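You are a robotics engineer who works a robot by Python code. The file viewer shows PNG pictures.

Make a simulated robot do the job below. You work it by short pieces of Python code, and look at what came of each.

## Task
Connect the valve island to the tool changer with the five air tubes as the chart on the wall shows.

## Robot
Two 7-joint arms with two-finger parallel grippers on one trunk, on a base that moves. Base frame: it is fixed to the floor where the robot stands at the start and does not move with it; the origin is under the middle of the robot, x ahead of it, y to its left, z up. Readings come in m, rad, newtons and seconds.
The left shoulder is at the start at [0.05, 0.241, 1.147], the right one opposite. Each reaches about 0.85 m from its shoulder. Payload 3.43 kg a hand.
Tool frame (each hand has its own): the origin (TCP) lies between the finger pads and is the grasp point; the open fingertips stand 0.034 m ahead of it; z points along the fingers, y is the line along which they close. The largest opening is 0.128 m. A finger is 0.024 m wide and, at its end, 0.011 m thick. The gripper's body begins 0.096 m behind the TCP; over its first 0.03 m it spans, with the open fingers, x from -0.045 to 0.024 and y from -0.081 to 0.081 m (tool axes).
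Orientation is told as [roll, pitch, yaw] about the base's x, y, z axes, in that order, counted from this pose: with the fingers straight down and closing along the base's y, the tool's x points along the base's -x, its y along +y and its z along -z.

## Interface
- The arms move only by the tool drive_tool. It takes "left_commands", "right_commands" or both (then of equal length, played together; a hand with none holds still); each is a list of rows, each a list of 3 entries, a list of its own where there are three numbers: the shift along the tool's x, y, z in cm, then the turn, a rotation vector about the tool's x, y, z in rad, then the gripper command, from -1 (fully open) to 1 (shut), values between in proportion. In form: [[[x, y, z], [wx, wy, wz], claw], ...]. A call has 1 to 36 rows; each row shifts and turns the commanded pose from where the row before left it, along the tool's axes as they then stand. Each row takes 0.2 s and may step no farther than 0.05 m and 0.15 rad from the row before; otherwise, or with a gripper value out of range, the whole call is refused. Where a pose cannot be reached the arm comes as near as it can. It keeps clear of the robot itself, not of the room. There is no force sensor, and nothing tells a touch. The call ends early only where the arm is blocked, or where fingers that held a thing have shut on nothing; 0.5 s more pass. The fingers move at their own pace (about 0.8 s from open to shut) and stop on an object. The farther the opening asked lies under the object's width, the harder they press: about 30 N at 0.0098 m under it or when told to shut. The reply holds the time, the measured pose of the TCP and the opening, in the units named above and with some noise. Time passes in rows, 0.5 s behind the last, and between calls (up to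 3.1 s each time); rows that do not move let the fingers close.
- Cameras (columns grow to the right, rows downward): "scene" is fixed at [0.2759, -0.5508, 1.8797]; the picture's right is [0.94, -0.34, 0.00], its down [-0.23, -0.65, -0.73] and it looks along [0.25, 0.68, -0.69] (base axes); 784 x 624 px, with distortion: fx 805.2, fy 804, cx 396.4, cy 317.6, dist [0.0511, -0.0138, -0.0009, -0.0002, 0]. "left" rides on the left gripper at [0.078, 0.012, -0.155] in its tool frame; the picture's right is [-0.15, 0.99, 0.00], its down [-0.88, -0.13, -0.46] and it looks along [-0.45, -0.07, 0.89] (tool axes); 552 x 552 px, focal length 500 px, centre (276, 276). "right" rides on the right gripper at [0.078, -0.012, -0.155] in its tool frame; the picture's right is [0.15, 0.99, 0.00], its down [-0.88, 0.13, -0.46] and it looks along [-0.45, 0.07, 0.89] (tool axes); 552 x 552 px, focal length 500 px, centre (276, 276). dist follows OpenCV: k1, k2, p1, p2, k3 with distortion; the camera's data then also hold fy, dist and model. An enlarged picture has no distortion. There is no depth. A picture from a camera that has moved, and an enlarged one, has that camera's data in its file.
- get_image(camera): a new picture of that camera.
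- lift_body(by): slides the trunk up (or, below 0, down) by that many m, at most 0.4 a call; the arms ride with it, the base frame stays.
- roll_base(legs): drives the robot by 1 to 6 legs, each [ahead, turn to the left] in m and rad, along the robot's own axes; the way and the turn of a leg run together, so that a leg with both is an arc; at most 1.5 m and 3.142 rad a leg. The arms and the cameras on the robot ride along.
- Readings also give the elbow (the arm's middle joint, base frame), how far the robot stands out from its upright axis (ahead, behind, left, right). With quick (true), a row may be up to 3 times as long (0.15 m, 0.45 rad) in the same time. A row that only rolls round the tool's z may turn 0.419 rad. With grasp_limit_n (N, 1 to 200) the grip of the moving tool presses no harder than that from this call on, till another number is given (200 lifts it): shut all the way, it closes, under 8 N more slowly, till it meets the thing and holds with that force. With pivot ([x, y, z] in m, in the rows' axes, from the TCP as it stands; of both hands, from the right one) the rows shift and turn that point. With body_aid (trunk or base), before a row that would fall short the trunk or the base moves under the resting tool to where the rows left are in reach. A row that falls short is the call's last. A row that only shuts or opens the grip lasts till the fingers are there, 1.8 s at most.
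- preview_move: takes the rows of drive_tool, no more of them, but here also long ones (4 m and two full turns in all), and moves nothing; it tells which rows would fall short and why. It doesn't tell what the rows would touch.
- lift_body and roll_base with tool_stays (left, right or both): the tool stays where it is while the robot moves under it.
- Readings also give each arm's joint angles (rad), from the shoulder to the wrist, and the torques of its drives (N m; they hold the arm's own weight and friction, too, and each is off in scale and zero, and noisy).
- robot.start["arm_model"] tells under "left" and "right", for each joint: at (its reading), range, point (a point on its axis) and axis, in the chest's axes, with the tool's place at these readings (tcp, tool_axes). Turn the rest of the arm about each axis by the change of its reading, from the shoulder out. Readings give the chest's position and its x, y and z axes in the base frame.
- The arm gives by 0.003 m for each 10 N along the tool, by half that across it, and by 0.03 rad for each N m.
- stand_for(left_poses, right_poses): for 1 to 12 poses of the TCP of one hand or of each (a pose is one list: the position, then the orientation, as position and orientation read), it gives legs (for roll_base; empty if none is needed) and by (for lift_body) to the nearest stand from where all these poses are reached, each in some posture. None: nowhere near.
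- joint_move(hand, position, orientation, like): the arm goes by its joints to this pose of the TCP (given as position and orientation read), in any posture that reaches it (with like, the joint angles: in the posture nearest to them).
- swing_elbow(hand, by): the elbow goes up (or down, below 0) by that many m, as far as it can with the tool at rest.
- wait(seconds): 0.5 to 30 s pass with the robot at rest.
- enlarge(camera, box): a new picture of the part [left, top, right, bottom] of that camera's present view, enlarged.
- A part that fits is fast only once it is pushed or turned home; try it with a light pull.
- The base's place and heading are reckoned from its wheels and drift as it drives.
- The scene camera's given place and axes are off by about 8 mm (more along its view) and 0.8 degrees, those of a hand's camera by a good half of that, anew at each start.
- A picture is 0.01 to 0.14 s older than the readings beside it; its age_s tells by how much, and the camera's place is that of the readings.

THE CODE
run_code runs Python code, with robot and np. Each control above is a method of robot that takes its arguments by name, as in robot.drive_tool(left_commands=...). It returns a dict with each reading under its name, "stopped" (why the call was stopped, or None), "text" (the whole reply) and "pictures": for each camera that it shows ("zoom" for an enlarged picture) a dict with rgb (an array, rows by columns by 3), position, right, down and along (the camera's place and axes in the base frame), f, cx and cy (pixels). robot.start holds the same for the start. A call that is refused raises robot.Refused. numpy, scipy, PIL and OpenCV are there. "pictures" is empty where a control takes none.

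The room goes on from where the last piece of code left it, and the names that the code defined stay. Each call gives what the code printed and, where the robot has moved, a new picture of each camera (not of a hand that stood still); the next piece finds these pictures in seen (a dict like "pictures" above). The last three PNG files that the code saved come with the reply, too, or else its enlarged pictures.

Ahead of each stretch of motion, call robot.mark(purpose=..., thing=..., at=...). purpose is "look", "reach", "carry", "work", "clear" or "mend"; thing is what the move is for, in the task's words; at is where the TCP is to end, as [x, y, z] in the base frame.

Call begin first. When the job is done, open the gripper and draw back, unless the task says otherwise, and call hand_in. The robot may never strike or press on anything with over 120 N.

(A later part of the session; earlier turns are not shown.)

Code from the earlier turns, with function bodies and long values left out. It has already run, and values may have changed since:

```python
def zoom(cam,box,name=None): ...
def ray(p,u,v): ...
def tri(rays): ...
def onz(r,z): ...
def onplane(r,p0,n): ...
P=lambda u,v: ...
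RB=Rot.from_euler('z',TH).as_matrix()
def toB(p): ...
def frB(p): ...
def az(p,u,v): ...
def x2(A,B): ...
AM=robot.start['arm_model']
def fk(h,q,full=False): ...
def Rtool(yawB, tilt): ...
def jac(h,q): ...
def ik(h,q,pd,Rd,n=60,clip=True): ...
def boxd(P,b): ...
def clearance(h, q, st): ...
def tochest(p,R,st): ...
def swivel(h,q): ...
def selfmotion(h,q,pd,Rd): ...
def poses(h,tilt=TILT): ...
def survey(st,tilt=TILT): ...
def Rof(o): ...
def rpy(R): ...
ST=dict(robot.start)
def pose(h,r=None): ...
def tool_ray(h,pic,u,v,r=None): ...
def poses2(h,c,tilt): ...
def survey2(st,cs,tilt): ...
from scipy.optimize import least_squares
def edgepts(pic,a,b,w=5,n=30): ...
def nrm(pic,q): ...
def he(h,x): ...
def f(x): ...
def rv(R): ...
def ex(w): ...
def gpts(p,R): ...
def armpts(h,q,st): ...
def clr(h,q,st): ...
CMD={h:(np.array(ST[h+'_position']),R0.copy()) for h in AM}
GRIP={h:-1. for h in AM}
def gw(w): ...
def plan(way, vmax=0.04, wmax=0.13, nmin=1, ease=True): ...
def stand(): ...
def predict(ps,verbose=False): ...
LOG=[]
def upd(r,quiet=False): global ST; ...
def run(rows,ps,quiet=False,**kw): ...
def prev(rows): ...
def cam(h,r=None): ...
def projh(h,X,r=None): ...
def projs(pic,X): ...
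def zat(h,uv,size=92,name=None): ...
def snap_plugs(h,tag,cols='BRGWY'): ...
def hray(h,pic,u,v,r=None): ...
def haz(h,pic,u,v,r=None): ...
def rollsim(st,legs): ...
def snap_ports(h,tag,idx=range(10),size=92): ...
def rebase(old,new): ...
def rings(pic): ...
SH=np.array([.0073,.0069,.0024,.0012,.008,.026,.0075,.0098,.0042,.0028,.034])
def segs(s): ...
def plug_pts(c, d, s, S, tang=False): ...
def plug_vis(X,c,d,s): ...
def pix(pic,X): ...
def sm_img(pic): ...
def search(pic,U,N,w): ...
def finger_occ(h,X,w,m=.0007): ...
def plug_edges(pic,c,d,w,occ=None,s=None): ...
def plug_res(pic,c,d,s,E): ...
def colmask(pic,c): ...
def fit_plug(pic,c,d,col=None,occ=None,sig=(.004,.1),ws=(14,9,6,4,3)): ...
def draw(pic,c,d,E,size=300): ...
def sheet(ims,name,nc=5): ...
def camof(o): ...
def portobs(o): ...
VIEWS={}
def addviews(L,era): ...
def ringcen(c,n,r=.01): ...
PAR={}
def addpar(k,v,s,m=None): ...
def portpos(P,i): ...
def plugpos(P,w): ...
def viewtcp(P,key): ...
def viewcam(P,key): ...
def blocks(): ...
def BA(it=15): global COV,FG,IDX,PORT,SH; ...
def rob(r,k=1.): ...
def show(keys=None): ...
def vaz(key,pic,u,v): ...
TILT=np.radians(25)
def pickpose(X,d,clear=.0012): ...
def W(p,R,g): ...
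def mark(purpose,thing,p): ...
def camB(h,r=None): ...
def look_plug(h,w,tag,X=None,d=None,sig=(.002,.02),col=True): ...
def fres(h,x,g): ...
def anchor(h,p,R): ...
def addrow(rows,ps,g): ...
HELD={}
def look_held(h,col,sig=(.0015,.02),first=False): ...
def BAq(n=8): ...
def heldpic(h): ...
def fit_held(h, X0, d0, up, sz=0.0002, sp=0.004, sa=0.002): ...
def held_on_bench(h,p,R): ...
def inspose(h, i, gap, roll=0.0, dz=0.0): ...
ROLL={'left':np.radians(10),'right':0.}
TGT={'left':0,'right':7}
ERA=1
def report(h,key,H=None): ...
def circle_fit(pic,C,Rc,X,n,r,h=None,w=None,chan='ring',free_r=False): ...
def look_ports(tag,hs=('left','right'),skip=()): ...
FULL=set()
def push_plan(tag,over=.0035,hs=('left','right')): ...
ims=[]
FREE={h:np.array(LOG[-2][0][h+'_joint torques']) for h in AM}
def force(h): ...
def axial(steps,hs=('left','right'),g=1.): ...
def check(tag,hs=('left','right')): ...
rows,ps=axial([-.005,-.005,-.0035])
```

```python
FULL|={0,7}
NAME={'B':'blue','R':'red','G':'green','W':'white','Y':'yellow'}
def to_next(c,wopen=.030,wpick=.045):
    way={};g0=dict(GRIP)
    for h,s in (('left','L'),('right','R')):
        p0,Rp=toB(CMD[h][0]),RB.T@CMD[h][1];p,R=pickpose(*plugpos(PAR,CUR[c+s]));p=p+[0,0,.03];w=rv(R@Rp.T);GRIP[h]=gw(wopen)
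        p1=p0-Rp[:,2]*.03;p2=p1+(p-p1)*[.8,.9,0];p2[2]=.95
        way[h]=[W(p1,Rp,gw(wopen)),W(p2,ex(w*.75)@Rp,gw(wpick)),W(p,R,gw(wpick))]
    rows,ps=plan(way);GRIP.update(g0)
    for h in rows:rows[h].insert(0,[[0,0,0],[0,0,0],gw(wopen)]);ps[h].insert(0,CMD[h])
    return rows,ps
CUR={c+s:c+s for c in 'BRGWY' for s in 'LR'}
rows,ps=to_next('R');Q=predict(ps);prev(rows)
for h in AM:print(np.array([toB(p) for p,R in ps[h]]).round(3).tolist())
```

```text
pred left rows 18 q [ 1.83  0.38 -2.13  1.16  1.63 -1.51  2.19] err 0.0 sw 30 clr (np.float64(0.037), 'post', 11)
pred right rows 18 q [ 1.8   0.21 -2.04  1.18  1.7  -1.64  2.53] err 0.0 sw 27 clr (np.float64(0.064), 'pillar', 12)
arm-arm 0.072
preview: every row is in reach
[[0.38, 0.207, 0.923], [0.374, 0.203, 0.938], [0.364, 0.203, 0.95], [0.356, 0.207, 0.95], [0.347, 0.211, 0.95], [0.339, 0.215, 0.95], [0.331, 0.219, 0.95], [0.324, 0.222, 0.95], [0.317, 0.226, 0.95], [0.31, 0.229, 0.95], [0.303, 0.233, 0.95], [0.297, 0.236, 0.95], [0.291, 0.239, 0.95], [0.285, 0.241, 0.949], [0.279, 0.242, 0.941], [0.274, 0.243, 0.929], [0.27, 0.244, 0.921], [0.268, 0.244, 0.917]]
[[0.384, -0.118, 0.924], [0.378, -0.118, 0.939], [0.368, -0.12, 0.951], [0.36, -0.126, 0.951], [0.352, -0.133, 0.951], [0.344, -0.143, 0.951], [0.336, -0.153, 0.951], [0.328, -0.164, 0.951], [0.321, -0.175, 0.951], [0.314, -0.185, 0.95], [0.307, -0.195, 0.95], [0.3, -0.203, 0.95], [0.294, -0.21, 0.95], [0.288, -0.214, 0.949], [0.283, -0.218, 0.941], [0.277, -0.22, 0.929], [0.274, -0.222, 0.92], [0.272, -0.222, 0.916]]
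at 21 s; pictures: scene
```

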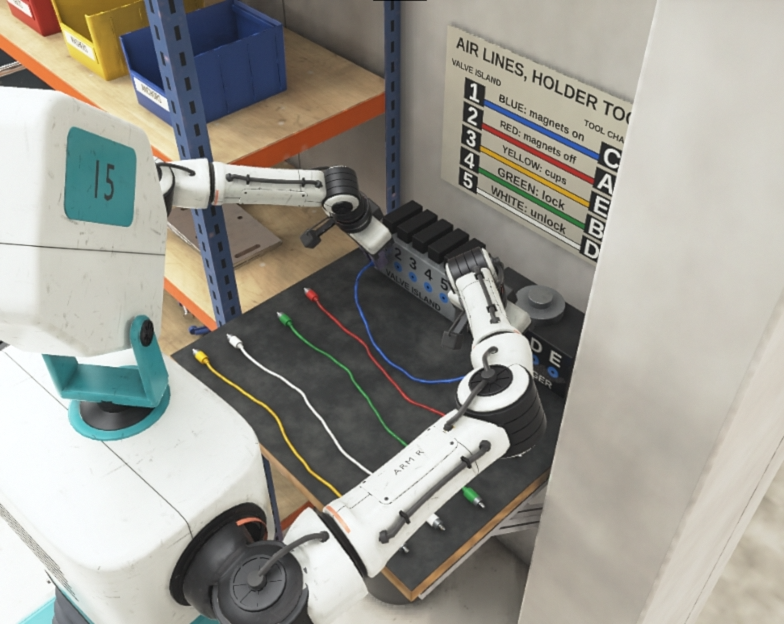

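```python
def part(rows,ps,a,b):return {h:rows[h][a:b] for h in rows},{h:ps[h][a:b] for h in ps}
mark('clear','blue air tube',ps['right'][2][0]);run(*part(rows,ps,0,3),quiet=True)
mark('reach','red air tube',ps['right'][-1][0]);r=run(*part(rows,ps,3,None))
def look_pick(c,tag,others=''):
    new=[]
    for h,s in (('left','L'),('right','R')):
        for cc in c+others:
            X,d=plugpos(PAR,CUR[cc+s]);uv=projh(h,frB(X-d*.012))
            if not(22<uv[0]<530 and 30<uv[1]<400):continue
            o=look_plug(h,CUR[cc+s],tag)
            if not o['fit'] or len(o['fit'][2][0])<60:print('no fit',cc,s);continue
            if cc==c:
                nm=cc+s+tag;addpar(nm,PAR[CUR[cc+s]],np.array([.02,.02,.2,.005]));o['what']=nm;o['old']=CUR[cc+s];CUR[cc+s]=nm
            new.append(o)
    if not new:return
    sheet([o['im'] for o in new],'fits',4);addviews(new,lambda o:ERA);BAq()
    for o in new:
        if 'old' in o:print(o['what'],'moved',((PAR[o['what']]-PAR[o['old']])*1000).round(1))
    show([k for k in('vleft'+tag,'vright'+tag) if k in PAR])
look_pick('R','r1','G')
```

```text
t 26.3 stand [-0.2899 -0.0931  0.0936  1.1466]
left B [0.2692 0.2425 0.9128] dev mm [ 0.8 -1.3 -3.7] [ 0.002  0.003 -0.002] w 0.0435 q [ 1.84  0.36 -2.17  1.15  1.66 -1.49  2.18] sw 32 (np.float64(0.055), 'post', 11)
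right B [ 0.2715 -0.2224  0.9166] dev mm [-0.4 -0.1  0.2] [ 0.    -0.001  0.003] w 0.0443 q [ 1.82  0.21 -2.07  1.18  1.73 -1.62  2.53] sw 29 (np.float64(0.066), 'pillar', 12)
cost 329.78276477066606 step 0 0.47, 'portsleftp8': 0.04, 'portsrightp8': 0.17, 'portsleftp9': 0.04, 'portsrightp9': 0.37, 'RLr1leftr1': 0.31, 'GLleftr1': 0.26, 'RRr1rightr1': 0.3, 'GRrightr1': 0.33}
RLr1 moved [   0.7   -3.5 -100.5   -1.2]
RRr1 moved [ 0.   0.6 92.3  1.9]
vleftr1 [ 0.36  0.16  1.82 -0.12  0.66 -0.11] +- [0.4  0.45 0.42 1.9  1.93 1.87]
vrightr1 [ 0.23  0.36  0.42  0.68  0.65 -0.16] +- [0.44 0.53 0.44 1.9  1.89 1.87]
at 26 s; pictures: scene, right, left, fits.png
```

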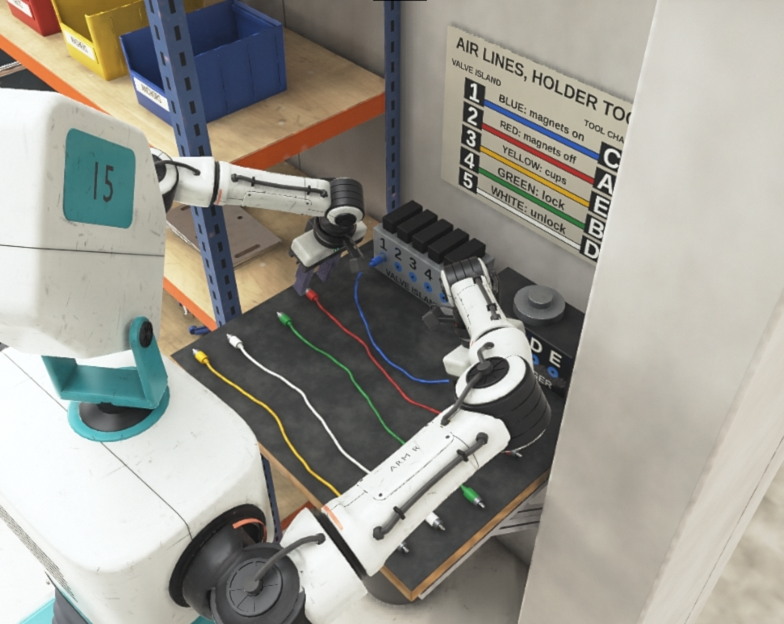

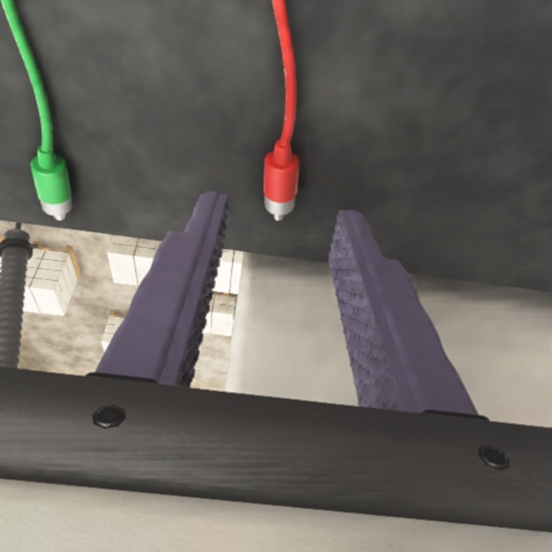

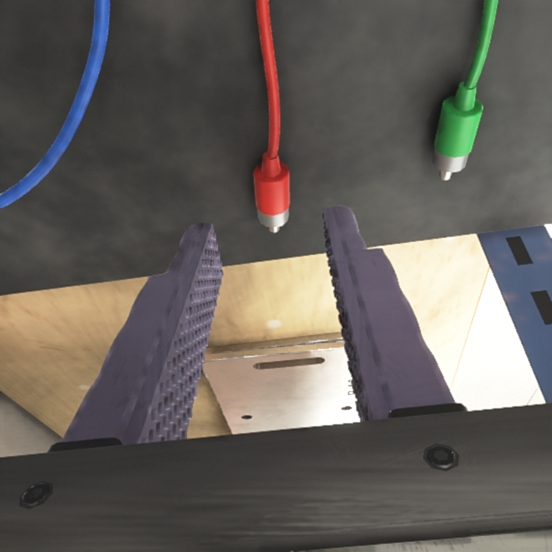

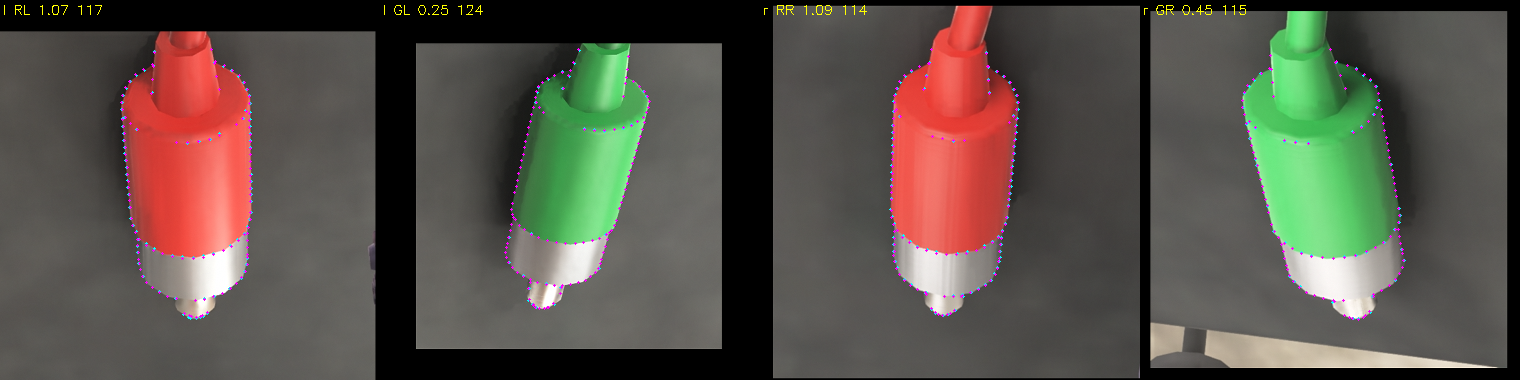

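```python
def grasp(c,tag):
    way={}
    for h,s in (('left','L'),('right','R')):
        anchor(h,*viewtcp(PAR,(h,tag)));p,R=pickpose(*plugpos(PAR,CUR[c+s]));way[h]=[W(p+[0,0,.012],R,GRIP[h]),W(p,R,GRIP[h])]
    rows,ps=plan(way,vmax=.015);addrow(rows,ps,1);mark('reach',NAME[c]+' air tube',way['right'][-1][0]);run(rows,ps)
def measure_held(tag,other):
    new=[]
    for h,s in (('left','L'),('right','R')):
        for cc in other:
            X,d=plugpos(PAR,CUR[cc+s]);uv=projh(h,frB(X-d*.012))
            if 22<uv[0]<530 and 30<uv[1]<400:
                o=look_plug(h,CUR[cc+s],tag)
                if o['fit'] and len(o['fit'][2][0])>60:new.append(o)
    if new:addviews(new,lambda o:ERA);BAq(5)
    ims=[]
    for h in AM:
        pc,Rc=toB(CMD[h][0]),RB.T@CMD[h][1]
        if (h,tag) in VIEWS:p,R=viewtcp(PAR,(h,tag));k=.3
        else:p,R=pose(h);p,R=toB(p),RB.T@R;k=.6
        print('act-cmd',((p-pc)*1000).round(2),rv(R@Rc.T));ims.append(held_on_bench(h,p+k*(pc-p),R))
    sheet(ims,'held',2)
def carry_plan(zc=.948,f2=(.35,.22),r2=.6):
    way={}
    for h in AM:
        p0,Rp=toB(CMD[h][0]),RB.T@CMD[h][1];p,R=inspose(h,TGT[h],.015,ROLL[h]);w=rv(R@Rp.T)
        p2=p0+(p-p0)*[f2[0],f2[1],0];p2[2]=zc;p3=p+[-.008,0,0]+(p0-p)*[0,.03,0];p3[2]=zc-.005
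        way[h]=[W(p0+[0,0,.028]+(p-p0)*[0,.03,0],ex(w*.05)@Rp,1),W(p2,ex(w*r2)@Rp,1),W(p3,ex(w*.98)@Rp,1),W(p,R,1)]
    return plan(way)
grasp('R','r1');measure_held('r2','G')
TGT={'left':1,'right':5};ROLL={'left':np.radians(6),'right':np.radians(4)}
rows,ps=carry_plan();Q=predict(ps);prev(rows)
for h in AM:print(np.array([toB(p) for p,R in ps[h]]).round(3).tolist())
```

```text
t 27.9 stand [-0.2898 -0.0932  0.0936  1.1466]
left B [0.2666 0.2404 0.8874] dev mm [ 0.6 -0.1  1.1] [-0.002 -0.003  0.004] w 0.0133 q [ 1.82  0.39 -2.17  1.23  1.59 -1.42  2.18] sw 31 (np.float64(0.051), 'post', 11)
right B [ 0.2683 -0.2229  0.8857] dev mm [-0.8 -1.  -0.6] [-0.002 -0.    -0.004] w 0.0139 q [ 1.78  0.22 -2.09  1.24  1.67 -1.56  2.52] sw 29 (np.float64(0.067), 'pillar', 12)
cost 347.2350727150298 step 8. ghtp8': 0.19, 'portsleftp9': 0.04, 'portsrightp9': 0.39, 'RLr1leftr1': 0.31, 'GLleftr1': 0.24, 'RRr1rightr1': 0.3, 'GRrightr1': 0.3, 'GLleftr2': 0.24, 'GRrightr2': 0.28}
act-cmd [-0.06 -0.72  1.22] [-0.002  -0.0024  0.0043]
left held [-14.25  -0.07  40.16] [-0.9078  0.0019  0.4195] chg mm [ 0.83 -0.15  0.01] [0.002 0.002] res 0.75 60
act-cmd [-0.46 -0.03  0.32] [-0.0012  0.0002 -0.0041]
right held [-13.65  -0.04  39.28] [-0.9072 -0.0045  0.4206] chg mm [ 0.01 -0.05 -0.01] [-0.004  0.003] res 0.96 66
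pred left rows 14 q [ 1.8   0.41 -2.04  1.16  1.56 -1.03  0.69] err 0.0 sw 25 clr (np.float64(0.046), 'post', 11)
pred right rows 14 q [ 1.72  0.03 -1.91  0.96  1.53 -1.1   1.08] err 0.0 sw 21 clr (np.float64(0.071), 'pillar', 12)
arm-arm 0.038
preview: every row is in reach
[[0.266, 0.239, 0.904], [0.267, 0.238, 0.919], [0.27, 0.237, 0.929], [0.274, 0.235, 0.936], [0.28, 0.233, 0.942], [0.286, 0.231, 0.945], [0.294, 0.228, 0.947], [0.302, 0.225, 0.948], [0.312, 0.216, 0.948], [0.325, 0.202, 0.947], [0.339, 0.187, 0.946], [0.354, 0.174, 0.944], [0.363, 0.169, 0.938], [0.368, 0.168, 0.925]]
[[0.269, -0.219, 0.904], [0.271, -0.214, 0.919], [0.275, -0.209, 0.929], [0.281, -0.206, 0.936], [0.287, -0.202, 0.942], [0.293, -0.198, 0.945], [0.3, -0.191, 0.947], [0.305, -0.182, 0.948], [0.314, -0.161, 0.948], [0.329, -0.126, 0.947], [0.345, -0.088, 0.946], [0.359, -0.056, 0.944], [0.366, -0.043, 0.938], [0.371, -0.041, 0.924]]
at 28 s; pictures: scene, right, left, held.png
```

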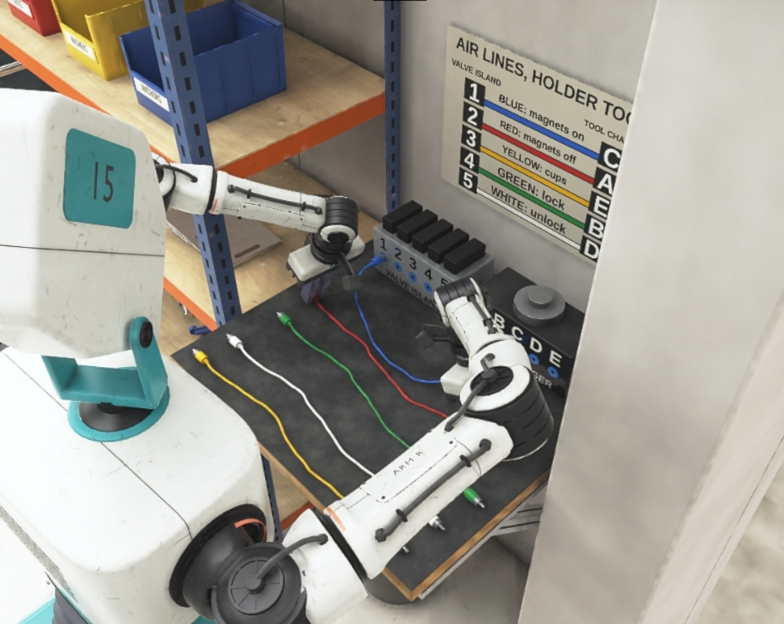

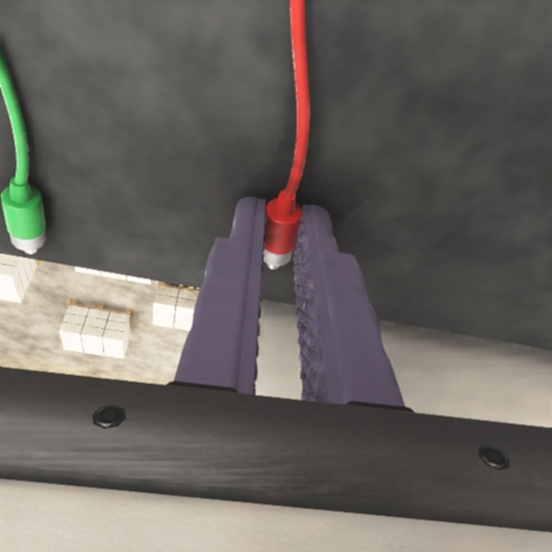

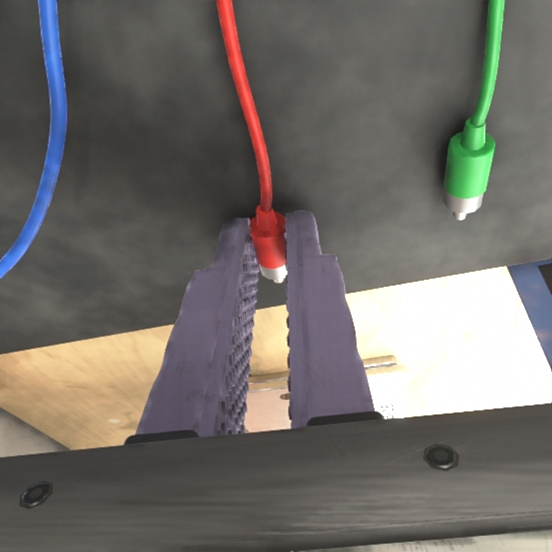

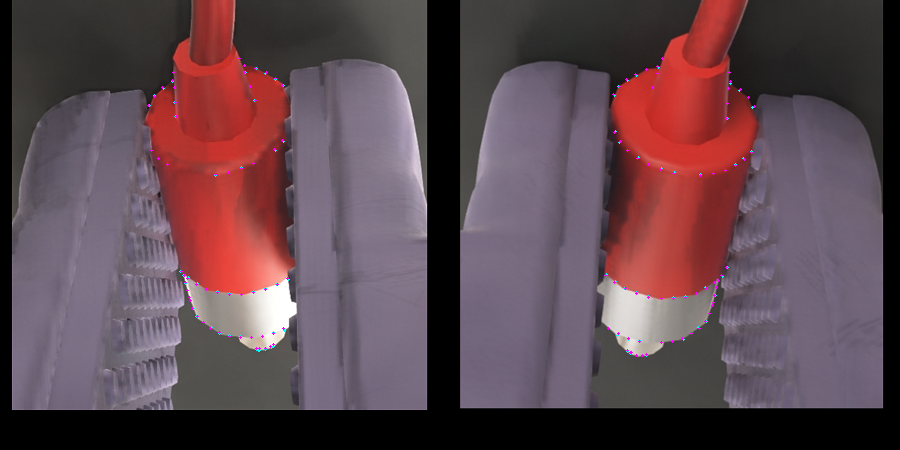

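```python
def lineup(tag):
    global FREE
    FREE={h:np.array(ST[h+'_joint torques']) for h in AM};look_ports(tag);BAq(5);ims=[]
    for h in AM:
        H2,im,pic=fit_held(h,*HELD[h],Rtool(0,TILT)[2],sz=.0003,sp=.02,sa=.0003);ims.append(im);report(h,(h,tag));report(h,(h,tag),H2)
    sheet(ims,'held',2)
mark('carry','red air tube',ps['right'][-1][0]);r=run(rows,ps);lineup('r3')
```

```text
t 31.2 stand [-0.2901 -0.0932  0.0936  1.1464]
left B [0.3705 0.1707 0.925 ] dev mm [2.4 2.3 0.5] [-0.001 -0.001  0.003] w 0.0133 q [ 1.8   0.4  -2.03  1.14  1.56 -1.04  0.68] sw 24 (np.float64(0.047), 'post', 11)
right B [ 0.3701 -0.0422  0.9233] dev mm [-1.1 -1.4 -0.7] [ 0.005  0.003 -0.008] w 0.0139 q [ 1.72  0.04 -1.9   0.97  1.52 -1.11  1.1 ] sw 20 (np.float64(0.076), 'coil', 18)
left ports [(1, 'h', 50), (3, 'r', 72), (4, 'r', 55)]
right ports [(3, 'r', 51), (4, 'r', 72), (5, 'h', 69), (6, 'h', 54), (7, 'r', 54)]
cost 358.04739384760364 step 2 ghtp9': 0.44, 'RLr1leftr1': 0.31, 'GLleftr1': 0.24, 'RRr1rightr1': 0.3, 'GRrightr1': 0.3, 'GLleftr2': 0.24, 'GRrightr2': 0.28, 'portsleftr3': 0.78, 'portsrightr3': 0.62}
left held [-14.33  -0.05  40.18] [-0.9134  0.0047  0.4071] chg mm [0.09 0.02 0.01] [0.003 0.014] res 0.74 62
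left face-port [-13.02   1.87   0.9 ] tip-port [-3.6  1.9  0.9] dir [1.     0.0029 0.0008]
left face-port [-12.92   1.89   0.91] tip-port [-3.51  1.93  1.05] dir [0.9999 0.0042 0.0146]
right held [-13.68   0.    39.38] [-0.9091 -0.0024  0.4166] chg mm [ 0.07  0.04 -0.08] [0.002 0.004] res 0.99 70
right face-port [-15.53  -1.55  -0.5 ] tip-port [-6.11 -1.64 -0.53] dir [ 1.     -0.0095 -0.003 ]
right face-port [-15.46  -1.5   -0.58] tip-port [-6.04 -1.58 -0.57] dir [ 1.     -0.0077  0.0016]
at 31 s; pictures: scene, right, left, held.png
```

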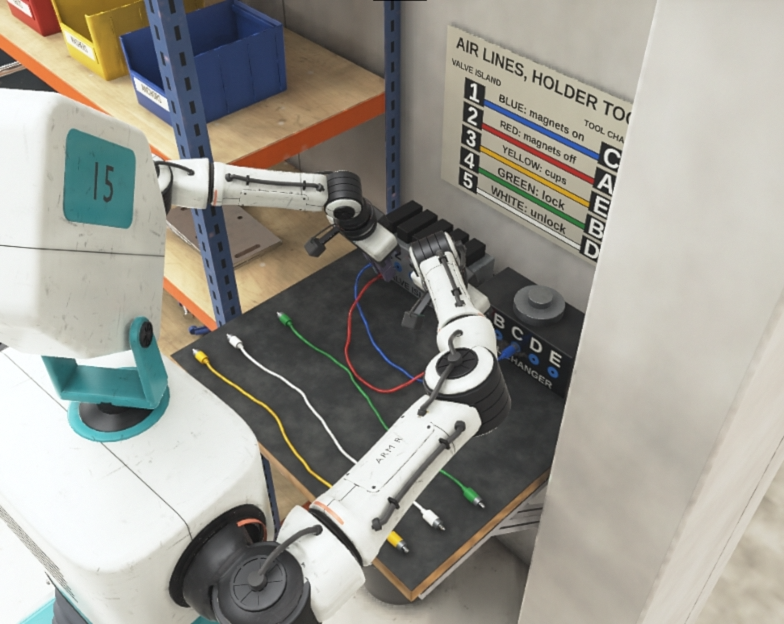

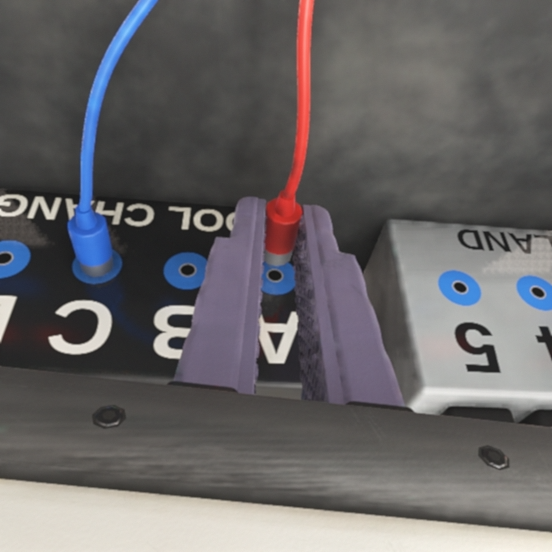

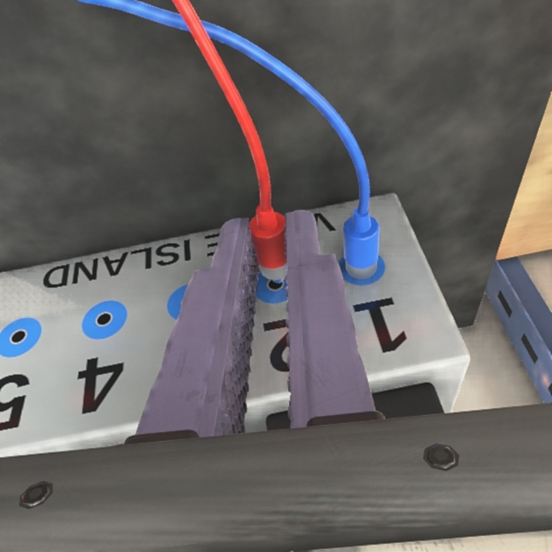

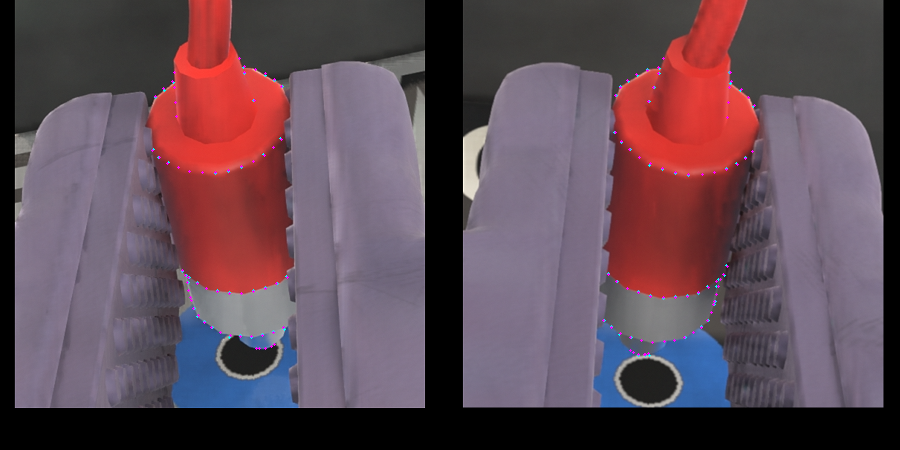

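```python
def seated(h,tag,i):
    C,Rc=viewcam(PAR,(h,tag));X,n=portpos(PAR,i);m=(X-n*.014-C)@Rc;pic=zat(h,m[:2]/m[2]*500+276,100);x=np.zeros(4);e1=np.cross([0,0,1],n)
    def uc(x):
        d=n+x[2]*e1+[0,0,x[3]];return (X+(x[0]*n+x[1]*e1)*.01-C)@Rc,d/np.linalg.norm(d)@Rc
    for w in (22,12,8,5,4,3):
        E=plug_edges(pic,*uc(x),w,(h,ST[h+'_width']));k=np.isin(E[0][:,1],(0,1,4));E=tuple(e[k] for e in E)
        x=least_squares(lambda x:np.r_[rob(plug_res(pic,*uc(x),SH,E),max(1,w/4))/2,x[0],x[1]*10,x[2]/.02,x[3]/.01],x).x
    print('port',i,'gap mm',round(-x[0]*10,2),'side',round(x[1]*10,2),'lean',x[2:].round(3),'res',np.median(np.abs(plug_res(pic,*uc(x),SH,E))).round(2),len(E[0]));return draw(pic,*uc(x),E,size=380)
seated('left','r3',0);seated('right','r3',7)
def insert(c,tag):
    rows,ps=push_plan(tag,over=.001);mark('work',NAME[c]+' air tube',ps['right'][-1][0]);run(rows,ps,quiet=True)
    t2=tag+'a';look_ports(t2,skip=TGT.values());BAq(4);ok=True
    for h in AM:
        report(h,(h,t2));print('force',force(h));p,R=viewtcp(PAR,(h,t2));P_,n=portpos(PAR,TGT[h]);ok&=(p+R@HELD[h][0]-P_)@n>-.006
    if not ok:print('NOT ENTERED');return False
    rows,ps=axial([.003,.003,.003,.002]);run(rows,ps);check(tag+'b');return True
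insert('R','r3')
```

```text
port 0 gap mm -0.0 side -0.08 lean [0.005 0.003] res 0.9 86
port 7 gap mm 0.1 side -0.01 lean [-0.001  0.001] res 0.5 113
left ports [(3, 'r', 69), (4, 'r', 44)]
right ports [(4, 'r', 72), (6, 'r', 53), (7, 'r', 54)]
cost 364.01987962382964 step 3 0.24, 'RRr1rightr1': 0.3, 'GRrightr1': 0.3, 'GLleftr2': 0.24, 'GRrightr2': 0.28, 'portsleftr3': 0.76, 'portsrightr3': 0.65, 'portsleftr3a': 0.44, 'portsrightr3a': 0.24}
left face-port [-4.83 -0.15 -0.48] tip-port [ 4.58 -0.07 -0.58] dir [ 0.9999  0.0081 -0.0101]
force [ 7.4 -1.8  0.8]
right face-port [-3.62  0.15  0.02] tip-port [ 5.8   0.11 -0.09] dir [ 0.9999 -0.0044 -0.0123]
force [10.1  2.7 -1.5]
t 34.2 stand [-0.2934 -0.0934  0.0936  1.1449]
left B [0.3846 0.1675 0.9249] dev mm [-10.4  -1.    0.4] [0.003 0.022 0.004] w 0.0133 q [ 1.75  0.33 -2.    0.98  1.6  -1.07  0.58] sw 23 (np.float64(0.057), 'post', 10)
right B [ 0.3883 -0.0397  0.925 ] dev mm [-10.    0.5   0.9] [-0.011  0.025  0.003] w 0.0138 q [ 1.67 -0.04 -1.86  0.74  1.57 -1.14  0.93] sw 17 (np.float64(0.057), 'coil', 18)
left ports [(0, 'r', 36), (3, 'r', 72)]
right ports [(4, 'r', 72), (6, 'r', 55), (7, 'r', 54)]
cost 366.0810159922992 step 1. 'GLleftr2': 0.24, 'GRrightr2': 0.28, 'portsleftr3': 0.76, 'portsrightr3': 0.65, 'portsleftr3a': 0.44, 'portsrightr3a': 0.23, 'portsleftr3b': 0.03, 'portsrightr3b': 0.18}
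left held [-14.28  -0.1   40.3 ] [-0.9115  0.0027  0.4112] chg mm [ 0.09 -0.02 -0.12] [0.001 0.009] res 0.66 55
left face-port [ 0.91 -0.14 -0.72] tip-port [10.32 -0.07 -0.83] dir [ 0.9999  0.0069 -0.012 ]
force [15.5 -2.1 -0.3]
right held [-13.58   0.06  39.34] [-0.9165  0.0008  0.4   ] chg mm [-0.04  0.1  -0.09] [0.005 0.023] res 0.75 61
right face-port [ 0.92  0.25 -0.81] tip-port [10.34  0.22 -0.86] dir [ 1.     -0.003  -0.0058]
force [20.4  6.1 -2.2]
at 34 s; pictures: scene, right, left, held.png
```

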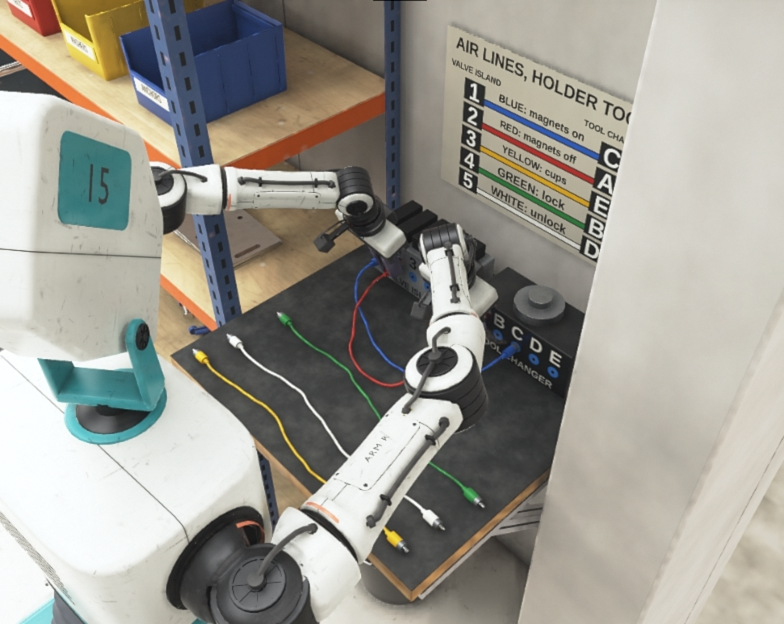

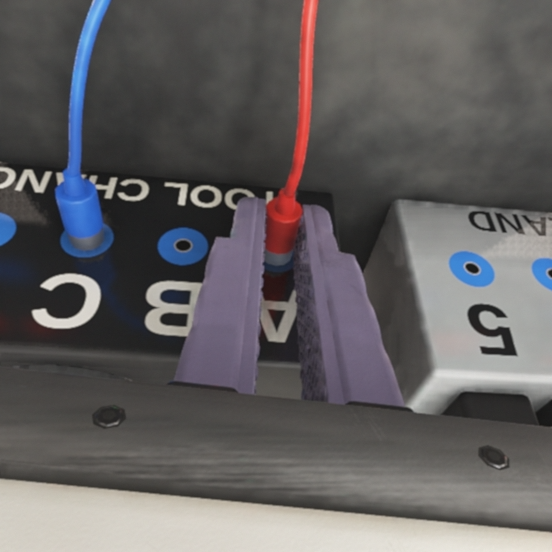

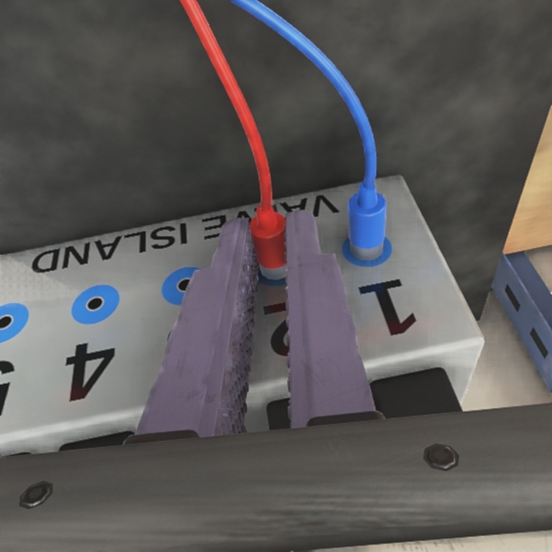

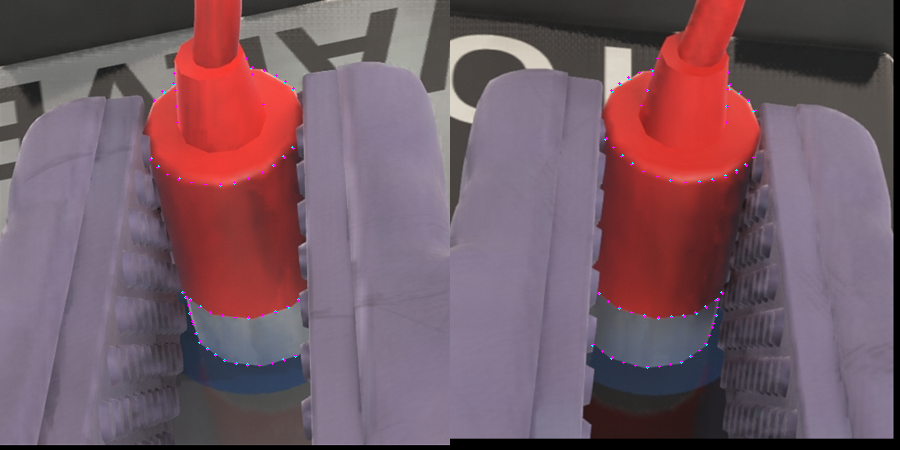

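```python
def pull(c,tag):
    rows,ps=axial([-.006,-.006,-.004]);mark('work',NAME[c]+' air tube',ps['right'][-1][0]);run(rows,ps);check(tag)
pull('R','r4');FULL|={1,5}
rows,ps=to_next('G');Q=predict(ps);prev(rows)
for h in AM:print(np.array([toB(p) for p,R in ps[h]]).round(3).tolist())
```

```text
t 35.2 stand [-0.2884 -0.092   0.0936  1.1458]
left B [0.3805 0.1691 0.9236] dev mm [ 1.4  0.7 -0.9] [-0.002 -0.009 -0.001] w 0.0133 q [ 1.78  0.37 -2.04  1.09  1.57 -1.02  0.66] sw 25 (np.float64(0.049), 'post', 11)
right B [ 0.386  -0.04    0.9234] dev mm [ 3.7  0.4 -0.7] [-0.001 -0.006  0.005] w 0.0139 q [ 1.7   0.   -1.91  0.86  1.56 -1.09  1.02] sw 21 (np.float64(0.06), 'coil', 18)
left ports [(0, 'r', 33), (3, 'r', 72)]
right ports [(4, 'r', 72), (6, 'r', 53), (7, 'r', 54)]
cost 371.1829763226629 step 4. sleftr3': 0.77, 'portsrightr3': 0.67, 'portsleftr3a': 0.41, 'portsrightr3a': 0.18, 'portsleftr3b': 0.04, 'portsrightr3b': 0.16, 'portsleftr4': 0.1, 'portsrightr4': 0.29}
left held [-14.3   -0.09  40.3 ] [-0.9104  0.0034  0.4137] chg mm [ 0.11 -0.02 -0.11] [0.001 0.006] res 0.53 55
left face-port [-0.77 -0.14 -0.8 ] tip-port [ 8.65 -0.12 -0.65] dir [0.9999 0.0024 0.0165]
force [-10.2  -1.5   4. ]
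right held [-13.51   0.03  39.36] [-0.9107  0.0013  0.4131] chg mm [-0.09  0.07 -0.14] [0.006 0.008] res 0.87 64
right face-port [ 0.82  0.18 -0.69] tip-port [10.24  0.18 -0.58] dir [ 0.9999 -0.0001  0.0115]
force [-2.5 -0.2 -1.7]
pred left rows 19 q [ 1.97  0.52 -2.19  1.63  1.62 -1.48  2.43] err 0.0 sw 31 clr (np.float64(0.046), 'post', 11)
pred right rows 19 q [ 1.95  0.39 -2.11  1.72  1.78 -1.58  2.91] err 0.0 sw 29 clr (np.float64(0.064), 'coil', 18)
arm-arm 0.036
preview: every row is in reach
[[0.379, 0.168, 0.924], [0.373, 0.166, 0.939], [0.363, 0.166, 0.952], [0.351, 0.17, 0.952], [0.338, 0.174, 0.951], [0.325, 0.178, 0.951], [0.312, 0.183, 0.951], [0.299, 0.188, 0.951], [0.286, 0.193, 0.951], [0.273, 0.198, 0.951], [0.261, 0.203, 0.951], [0.249, 0.208, 0.951], [0.237, 0.212, 0.95], [0.227, 0.215, 0.95], [0.217, 0.218, 0.947], [0.207, 0.219, 0.939], [0.198, 0.221, 0.928], [0.192, 0.221, 0.92], [0.189, 0.221, 0.916]]
[[0.382, -0.04, 0.924], [0.377, -0.041, 0.939], [0.366, -0.044, 0.951], [0.353, -0.053, 0.951], [0.339, -0.066, 0.951], [0.324, -0.082, 0.951], [0.309, -0.1, 0.951], [0.294, -0.12, 0.951], [0.278, -0.141, 0.951], [0.263, -0.161, 0.951], [0.248, -0.18, 0.951], [0.234, -0.197, 0.95], [0.221, -0.212, 0.95], [0.208, -0.223, 0.95], [0.197, -0.23, 0.947], [0.186, -0.236, 0.939], [0.175, -0.241, 0.928], [0.169, -0.243, 0.92], [0.165, -0.244, 0.916]]
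at 35 s; pictures: scene, held.png
```

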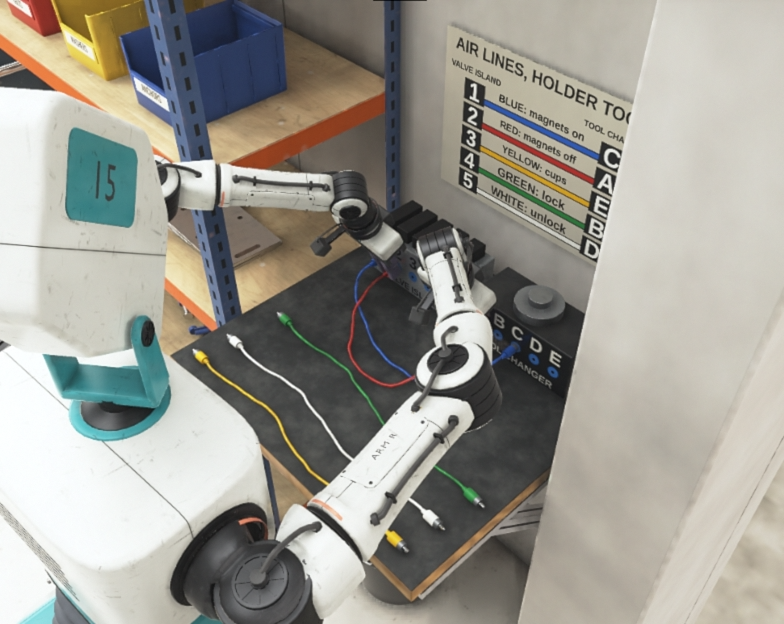

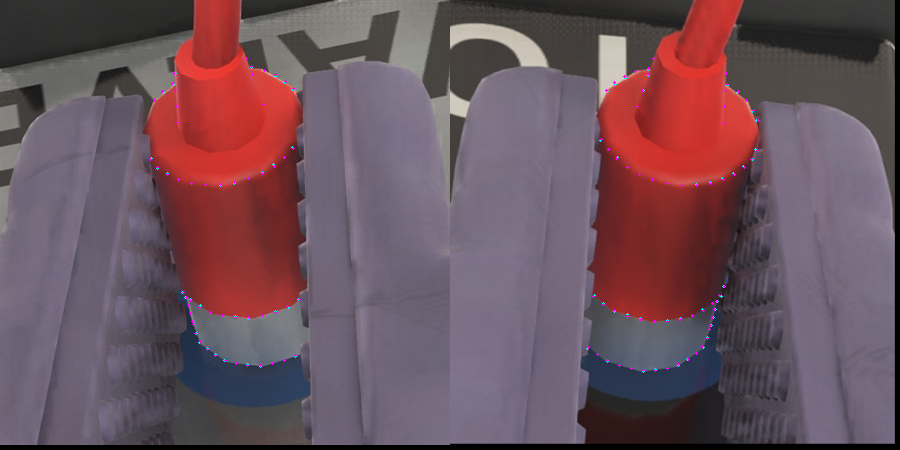

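```python
rows,ps=axial([.007,.006,.005,.004],hs=('left',));mark('work','red air tube',ps['left'][-1][0]);run(rows,ps);check('r5')
for l in LOG[-5:]:print(l[0]['t'],l[0]['left_joint torques'],l[0]['right_joint torques'])
```

```text
t 36.4 stand [-0.2922 -0.0925  0.0956  1.1462]
left B [0.3856 0.1683 0.9246] dev mm [-15.5  -0.3   0.1] [0.004 0.042 0.006] w 0.0137 q [ 1.75  0.31 -2.    0.94  1.63 -1.09  0.55] sw 23 (np.float64(0.055), 'coil', 18)
right B [ 0.3837 -0.0403  0.9237] dev mm [ 1.5  0.  -0.4] [ 0.    -0.013  0.008] w 0.0138 q [ 1.7   0.01 -1.91  0.87  1.56 -1.09  1.03] sw 21 (np.float64(0.063), 'coil', 18)
left ports [(0, 'r', 34), (3, 'r', 72)]
right ports [(4, 'r', 72), (6, 'r', 52), (7, 'r', 54)]
cost 372.69838642990385 step 5 tsleftr3a': 0.4, 'portsrightr3a': 0.16, 'portsleftr3b': 0.04, 'portsrightr3b': 0.16, 'portsleftr4': 0.1, 'portsrightr4': 0.26, 'portsleftr5': 0.08, 'portsrightr5': 0.18}
left held [-13.57  -0.15  39.87] [-0.9243  0.0017  0.3818] chg mm [-0.73 -0.07 -0.02] [-0.     0.041] res 0.65 58
left face-port [ 1.4  -0.17 -1.28] tip-port [10.82 -0.13 -1.28] dir [1.     0.0046 0.    ]
force [30.8 -2.6 -5.9]
right held [-13.32   0.06  39.33] [-0.9004  0.001   0.435 ] chg mm [-0.28  0.09 -0.19] [ 0.006 -0.016] res 0.95 61
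right face-port [-1.82  0.06 -0.25] tip-port [ 7.6   0.1  -0.31] dir [ 1.      0.0045 -0.0056]
force [-8.7 -2.2  3.8]
31.2 [16.61, -0.06, 5.93, -2.31, -0.42, 0.32, 0.03] [17.58, -0.11, 5.38, -3.29, -0.47, 0.42, 0.0]
33.1 [19.82, -0.4, 7.03, -3.03, -1.05, 2.22, 0.0] [19.74, 1.14, 4.82, -4.93, -1.91, 2.25, -0.03]
34.2 [21.02, -1.63, 7.6, -4.59, -1.78, 3.88, -0.03] [22.15, 1.86, 4.82, -7.28, -3.04, 4.56, -0.1]
35.2 [17.04, -0.45, 6.17, -0.64, 0.85, -1.04, -0.09] [16.45, -0.83, 4.49, -1.84, 0.13, -0.07, 0.05]
36.4 [21.35, -2.14, 7.59, -6.67, -2.87, 6.88, 0.01] [18.34, -0.31, 5.72, -1.26, 0.57, -0.8, 0.0]
at 36 s; pictures: scene, left, held.png
```

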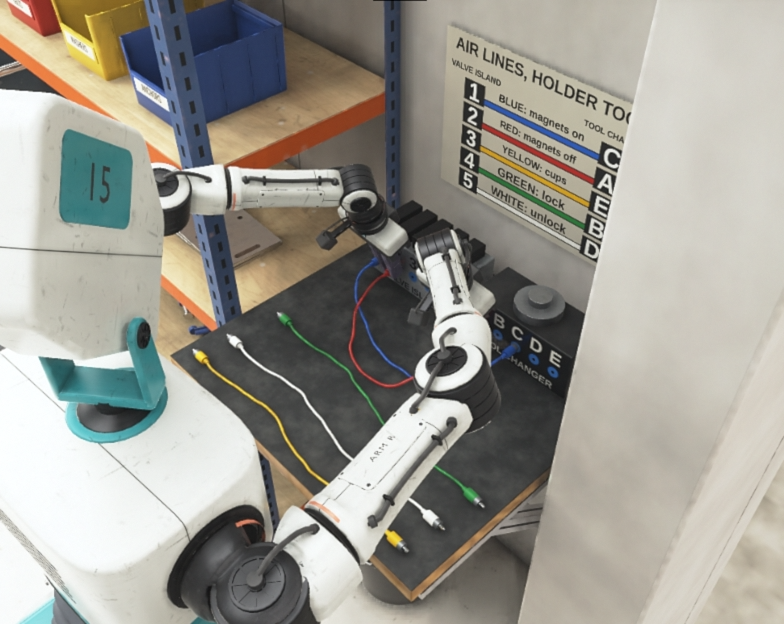

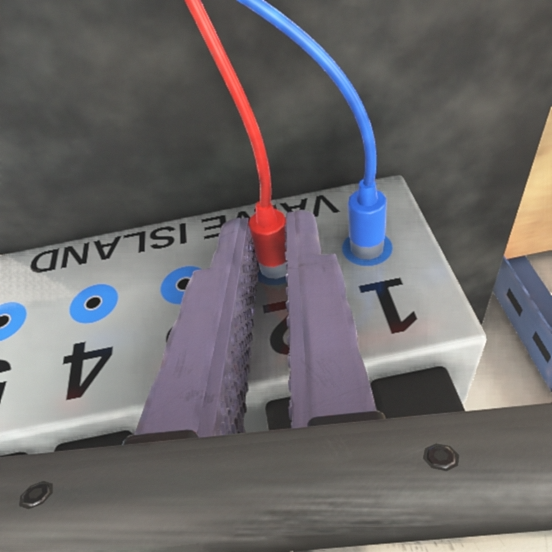

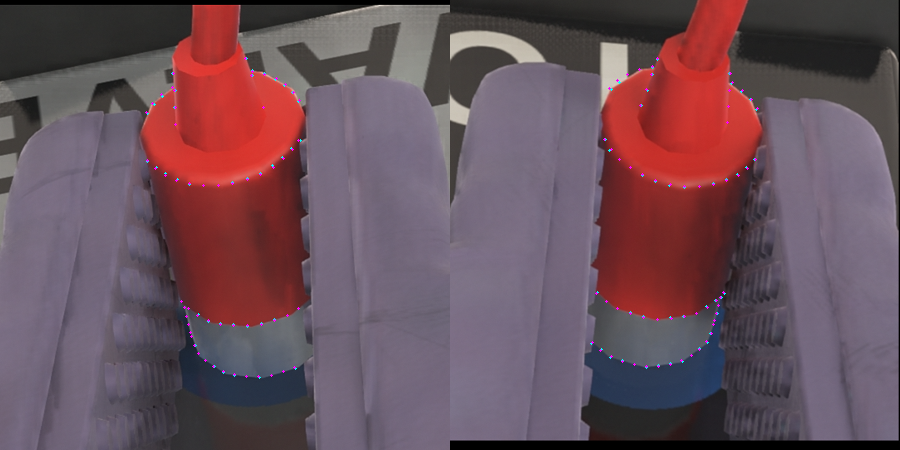

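```python
rows,ps=axial({'left':[-.001,-.001,-.001,0],'right':[.005,.005,.004,.002]});mark('mend','red air tube',ps['right'][-1][0]);run(rows,ps);check('r6')
```

```text
t 37.4 stand [-0.2923 -0.092   0.0936  1.1464]
left B [0.3862 0.1685 0.9243] dev mm [-11.8  -0.1  -0.2] [0.002 0.03  0.002] w 0.0136 q [ 1.74  0.31 -2.    0.94  1.62 -1.08  0.56] sw 23 (np.float64(0.054), 'coil', 18)
right B [ 0.3882 -0.0404  0.9248] dev mm [-10.1  -0.2   0.7] [-0.01   0.024  0.004] w 0.0138 q [ 1.68 -0.04 -1.88  0.74  1.6  -1.13  0.94] sw 19 (np.float64(0.057), 'coil', 18)
left ports [(0, 'r', 35), (3, 'r', 72)]
right ports [(4, 'r', 72), (6, 'r', 53), (7, 'r', 54)]
cost 374.42434810498895 step 1 tsleftr3b': 0.04, 'portsrightr3b': 0.16, 'portsleftr4': 0.09, 'portsrightr4': 0.27, 'portsleftr5': 0.07, 'portsrightr5': 0.18, 'portsleftr6': 0.08, 'portsrightr6': 0.04}
left held [-12.51  -0.19  39.43] [-0.9217  0.003   0.3879] chg mm [-1.88 -0.12 -0.07] [0.001 0.035] res 0.69 63
left face-port [ 1.48 -0.15 -1.29] tip-port [10.89 -0.12 -1.24] dir [1.     0.003  0.0055]
force [17.4 -2.5  1. ]
right held [-13.25   0.    39.34] [-0.8981  0.0012  0.4398] chg mm [-0.34  0.04 -0.23] [ 0.006 -0.021] res 0.97 64
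right face-port [ 0.39  0.1  -0.24] tip-port [ 9.8   0.11 -0.7 ] dir [ 0.9988  0.0014 -0.0484]
force [21.   5.8 -2.2]
at 37 s; pictures: scene, held.png
```

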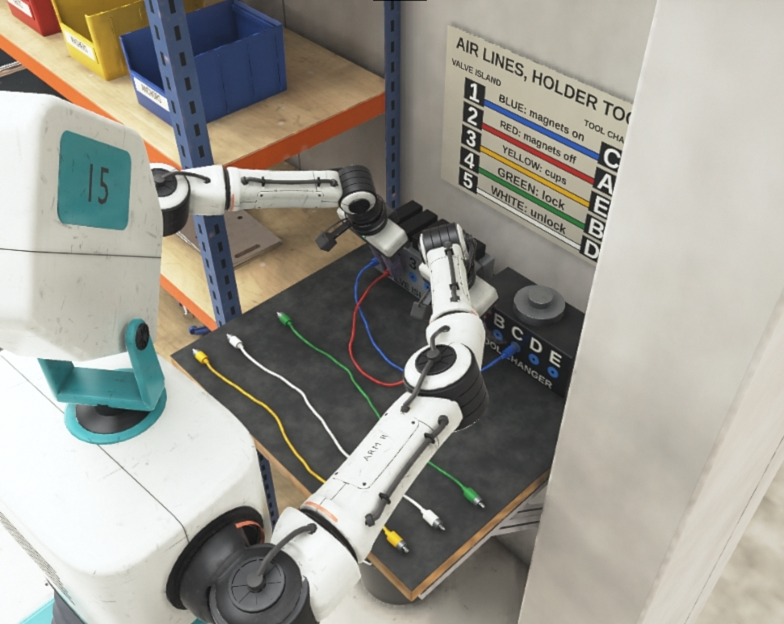

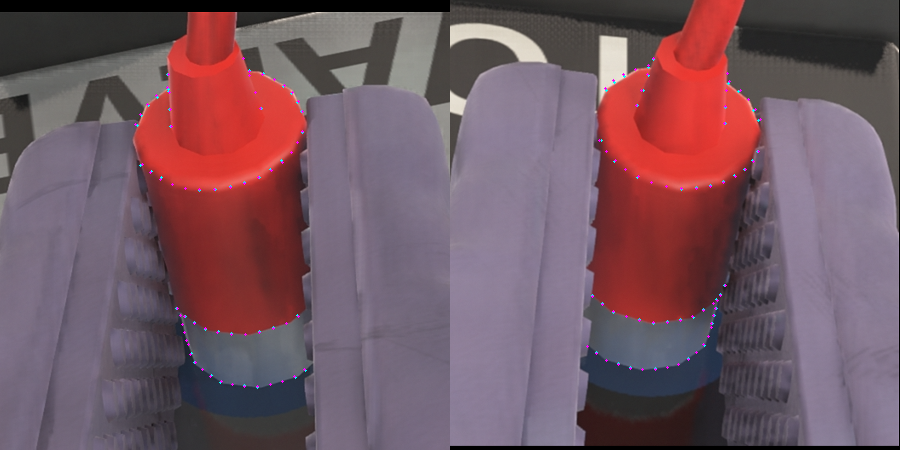

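```python
def fax(h,st=None,free=None):
    st=st or ST;q=np.array(st[h+'_joint angles']);p,R,pts,axs=fk(h,q,True);j=(np.cross(axs,p+R@HELD[h][0]-pts)@(R@HELD[h][1]))[4:6];dt=(np.array(st[h+'_joint torques'])-FREE[h])[4:6];return float(j@dt/(j@j))
for l in LOG[-6:]:print(l[0]['t'],[(round(fax(h,l[0]),1),round(toB(l[1][h][0])[0]*1000,1)) for h in AM])
def pull(c,tag,F=2.5):
    d={h:float(np.clip((fax(h)+F)/1.6,8,15))/1000 for h in AM};print('back',d)
    rows,ps=axial({h:[-d[h]*.4,-d[h]*.35,-d[h]*.25] for h in AM});mark('work',NAME[c]+' air tube',ps['right'][-1][0]);run(rows,ps);check(tag);print('axial N',[fax(h) for h in AM])
pull('R','r7')
```

```text
31.2 [(0.0, np.float64(368.1)), (0.0, np.float64(371.2))]
33.1 [(8.3, np.float64(384.0)), (9.8, np.float64(387.3))]
34.2 [(15.9, np.float64(395.0)), (20.0, np.float64(398.3))]
35.2 [(-7.9, np.float64(379.0)), (-3.4, np.float64(382.3))]
36.4 [(29.2, np.float64(401.0)), (-6.9, np.float64(382.3))]
37.4 [(18.7, np.float64(398.0)), (20.6, np.float64(398.3))]
back {'left': 0.013229627733255863, 'right': 0.014452234939540296}
t 38.2 stand [-0.2885 -0.0923  0.0956  1.1464]
left B [0.3864 0.1684 0.9224] dev mm [ 1.6 -0.1 -2.1] [ 0.    -0.001  0.002] w 0.0135 q [ 1.77  0.36 -2.01  1.04  1.57 -1.04  0.63] sw 24 (np.float64(0.051), 'post', 10)
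right B [ 0.3862 -0.0392  0.924 ] dev mm [ 2.4  1.1 -0.1] [-0.005 -0.004  0.002] w 0.0134 q [ 1.7  -0.   -1.9   0.85  1.55 -1.11  1.02] sw 20 (np.float64(0.06), 'coil', 18)
left ports [(0, 'r', 37), (3, 'r', 69)]
right ports [(4, 'r', 72), (6, 'r', 57), (7, 'r', 54)]
cost 377.4846689647339 step 6. ortsleftr4': 0.09, 'portsrightr4': 0.26, 'portsleftr5': 0.08, 'portsrightr5': 0.17, 'portsleftr6': 0.08, 'portsrightr6': 0.05, 'portsleftr7': 0.12, 'portsrightr7': 0.08}
left held [-12.38  -0.19  39.37] [-0.9203  0.0031  0.3912] chg mm [-2.02 -0.11 -0.07] [0.001 0.031] res 0.74 63
left face-port [ 1.22 -0.09 -1.24] tip-port [10.63 -0.07 -0.93] dir [0.9995 0.0018 0.0328]
force [-5.2 -2.2  3.2]
right held [-13.28  -0.04  39.32] [-0.9001  0.0002  0.4356] chg mm [-0.32 -0.   -0.19] [ 0.005 -0.017] res 0.76 58
right face-port [ 0.45  0.18 -0.31] tip-port [ 9.87  0.16 -0.45] dir [ 0.9999 -0.0029 -0.0155]
force [ 1.4  1.8 -1.6]
axial N [-3.1113751915245307, 0.6912521560555643]
at 38 s; pictures: scene, held.png
```

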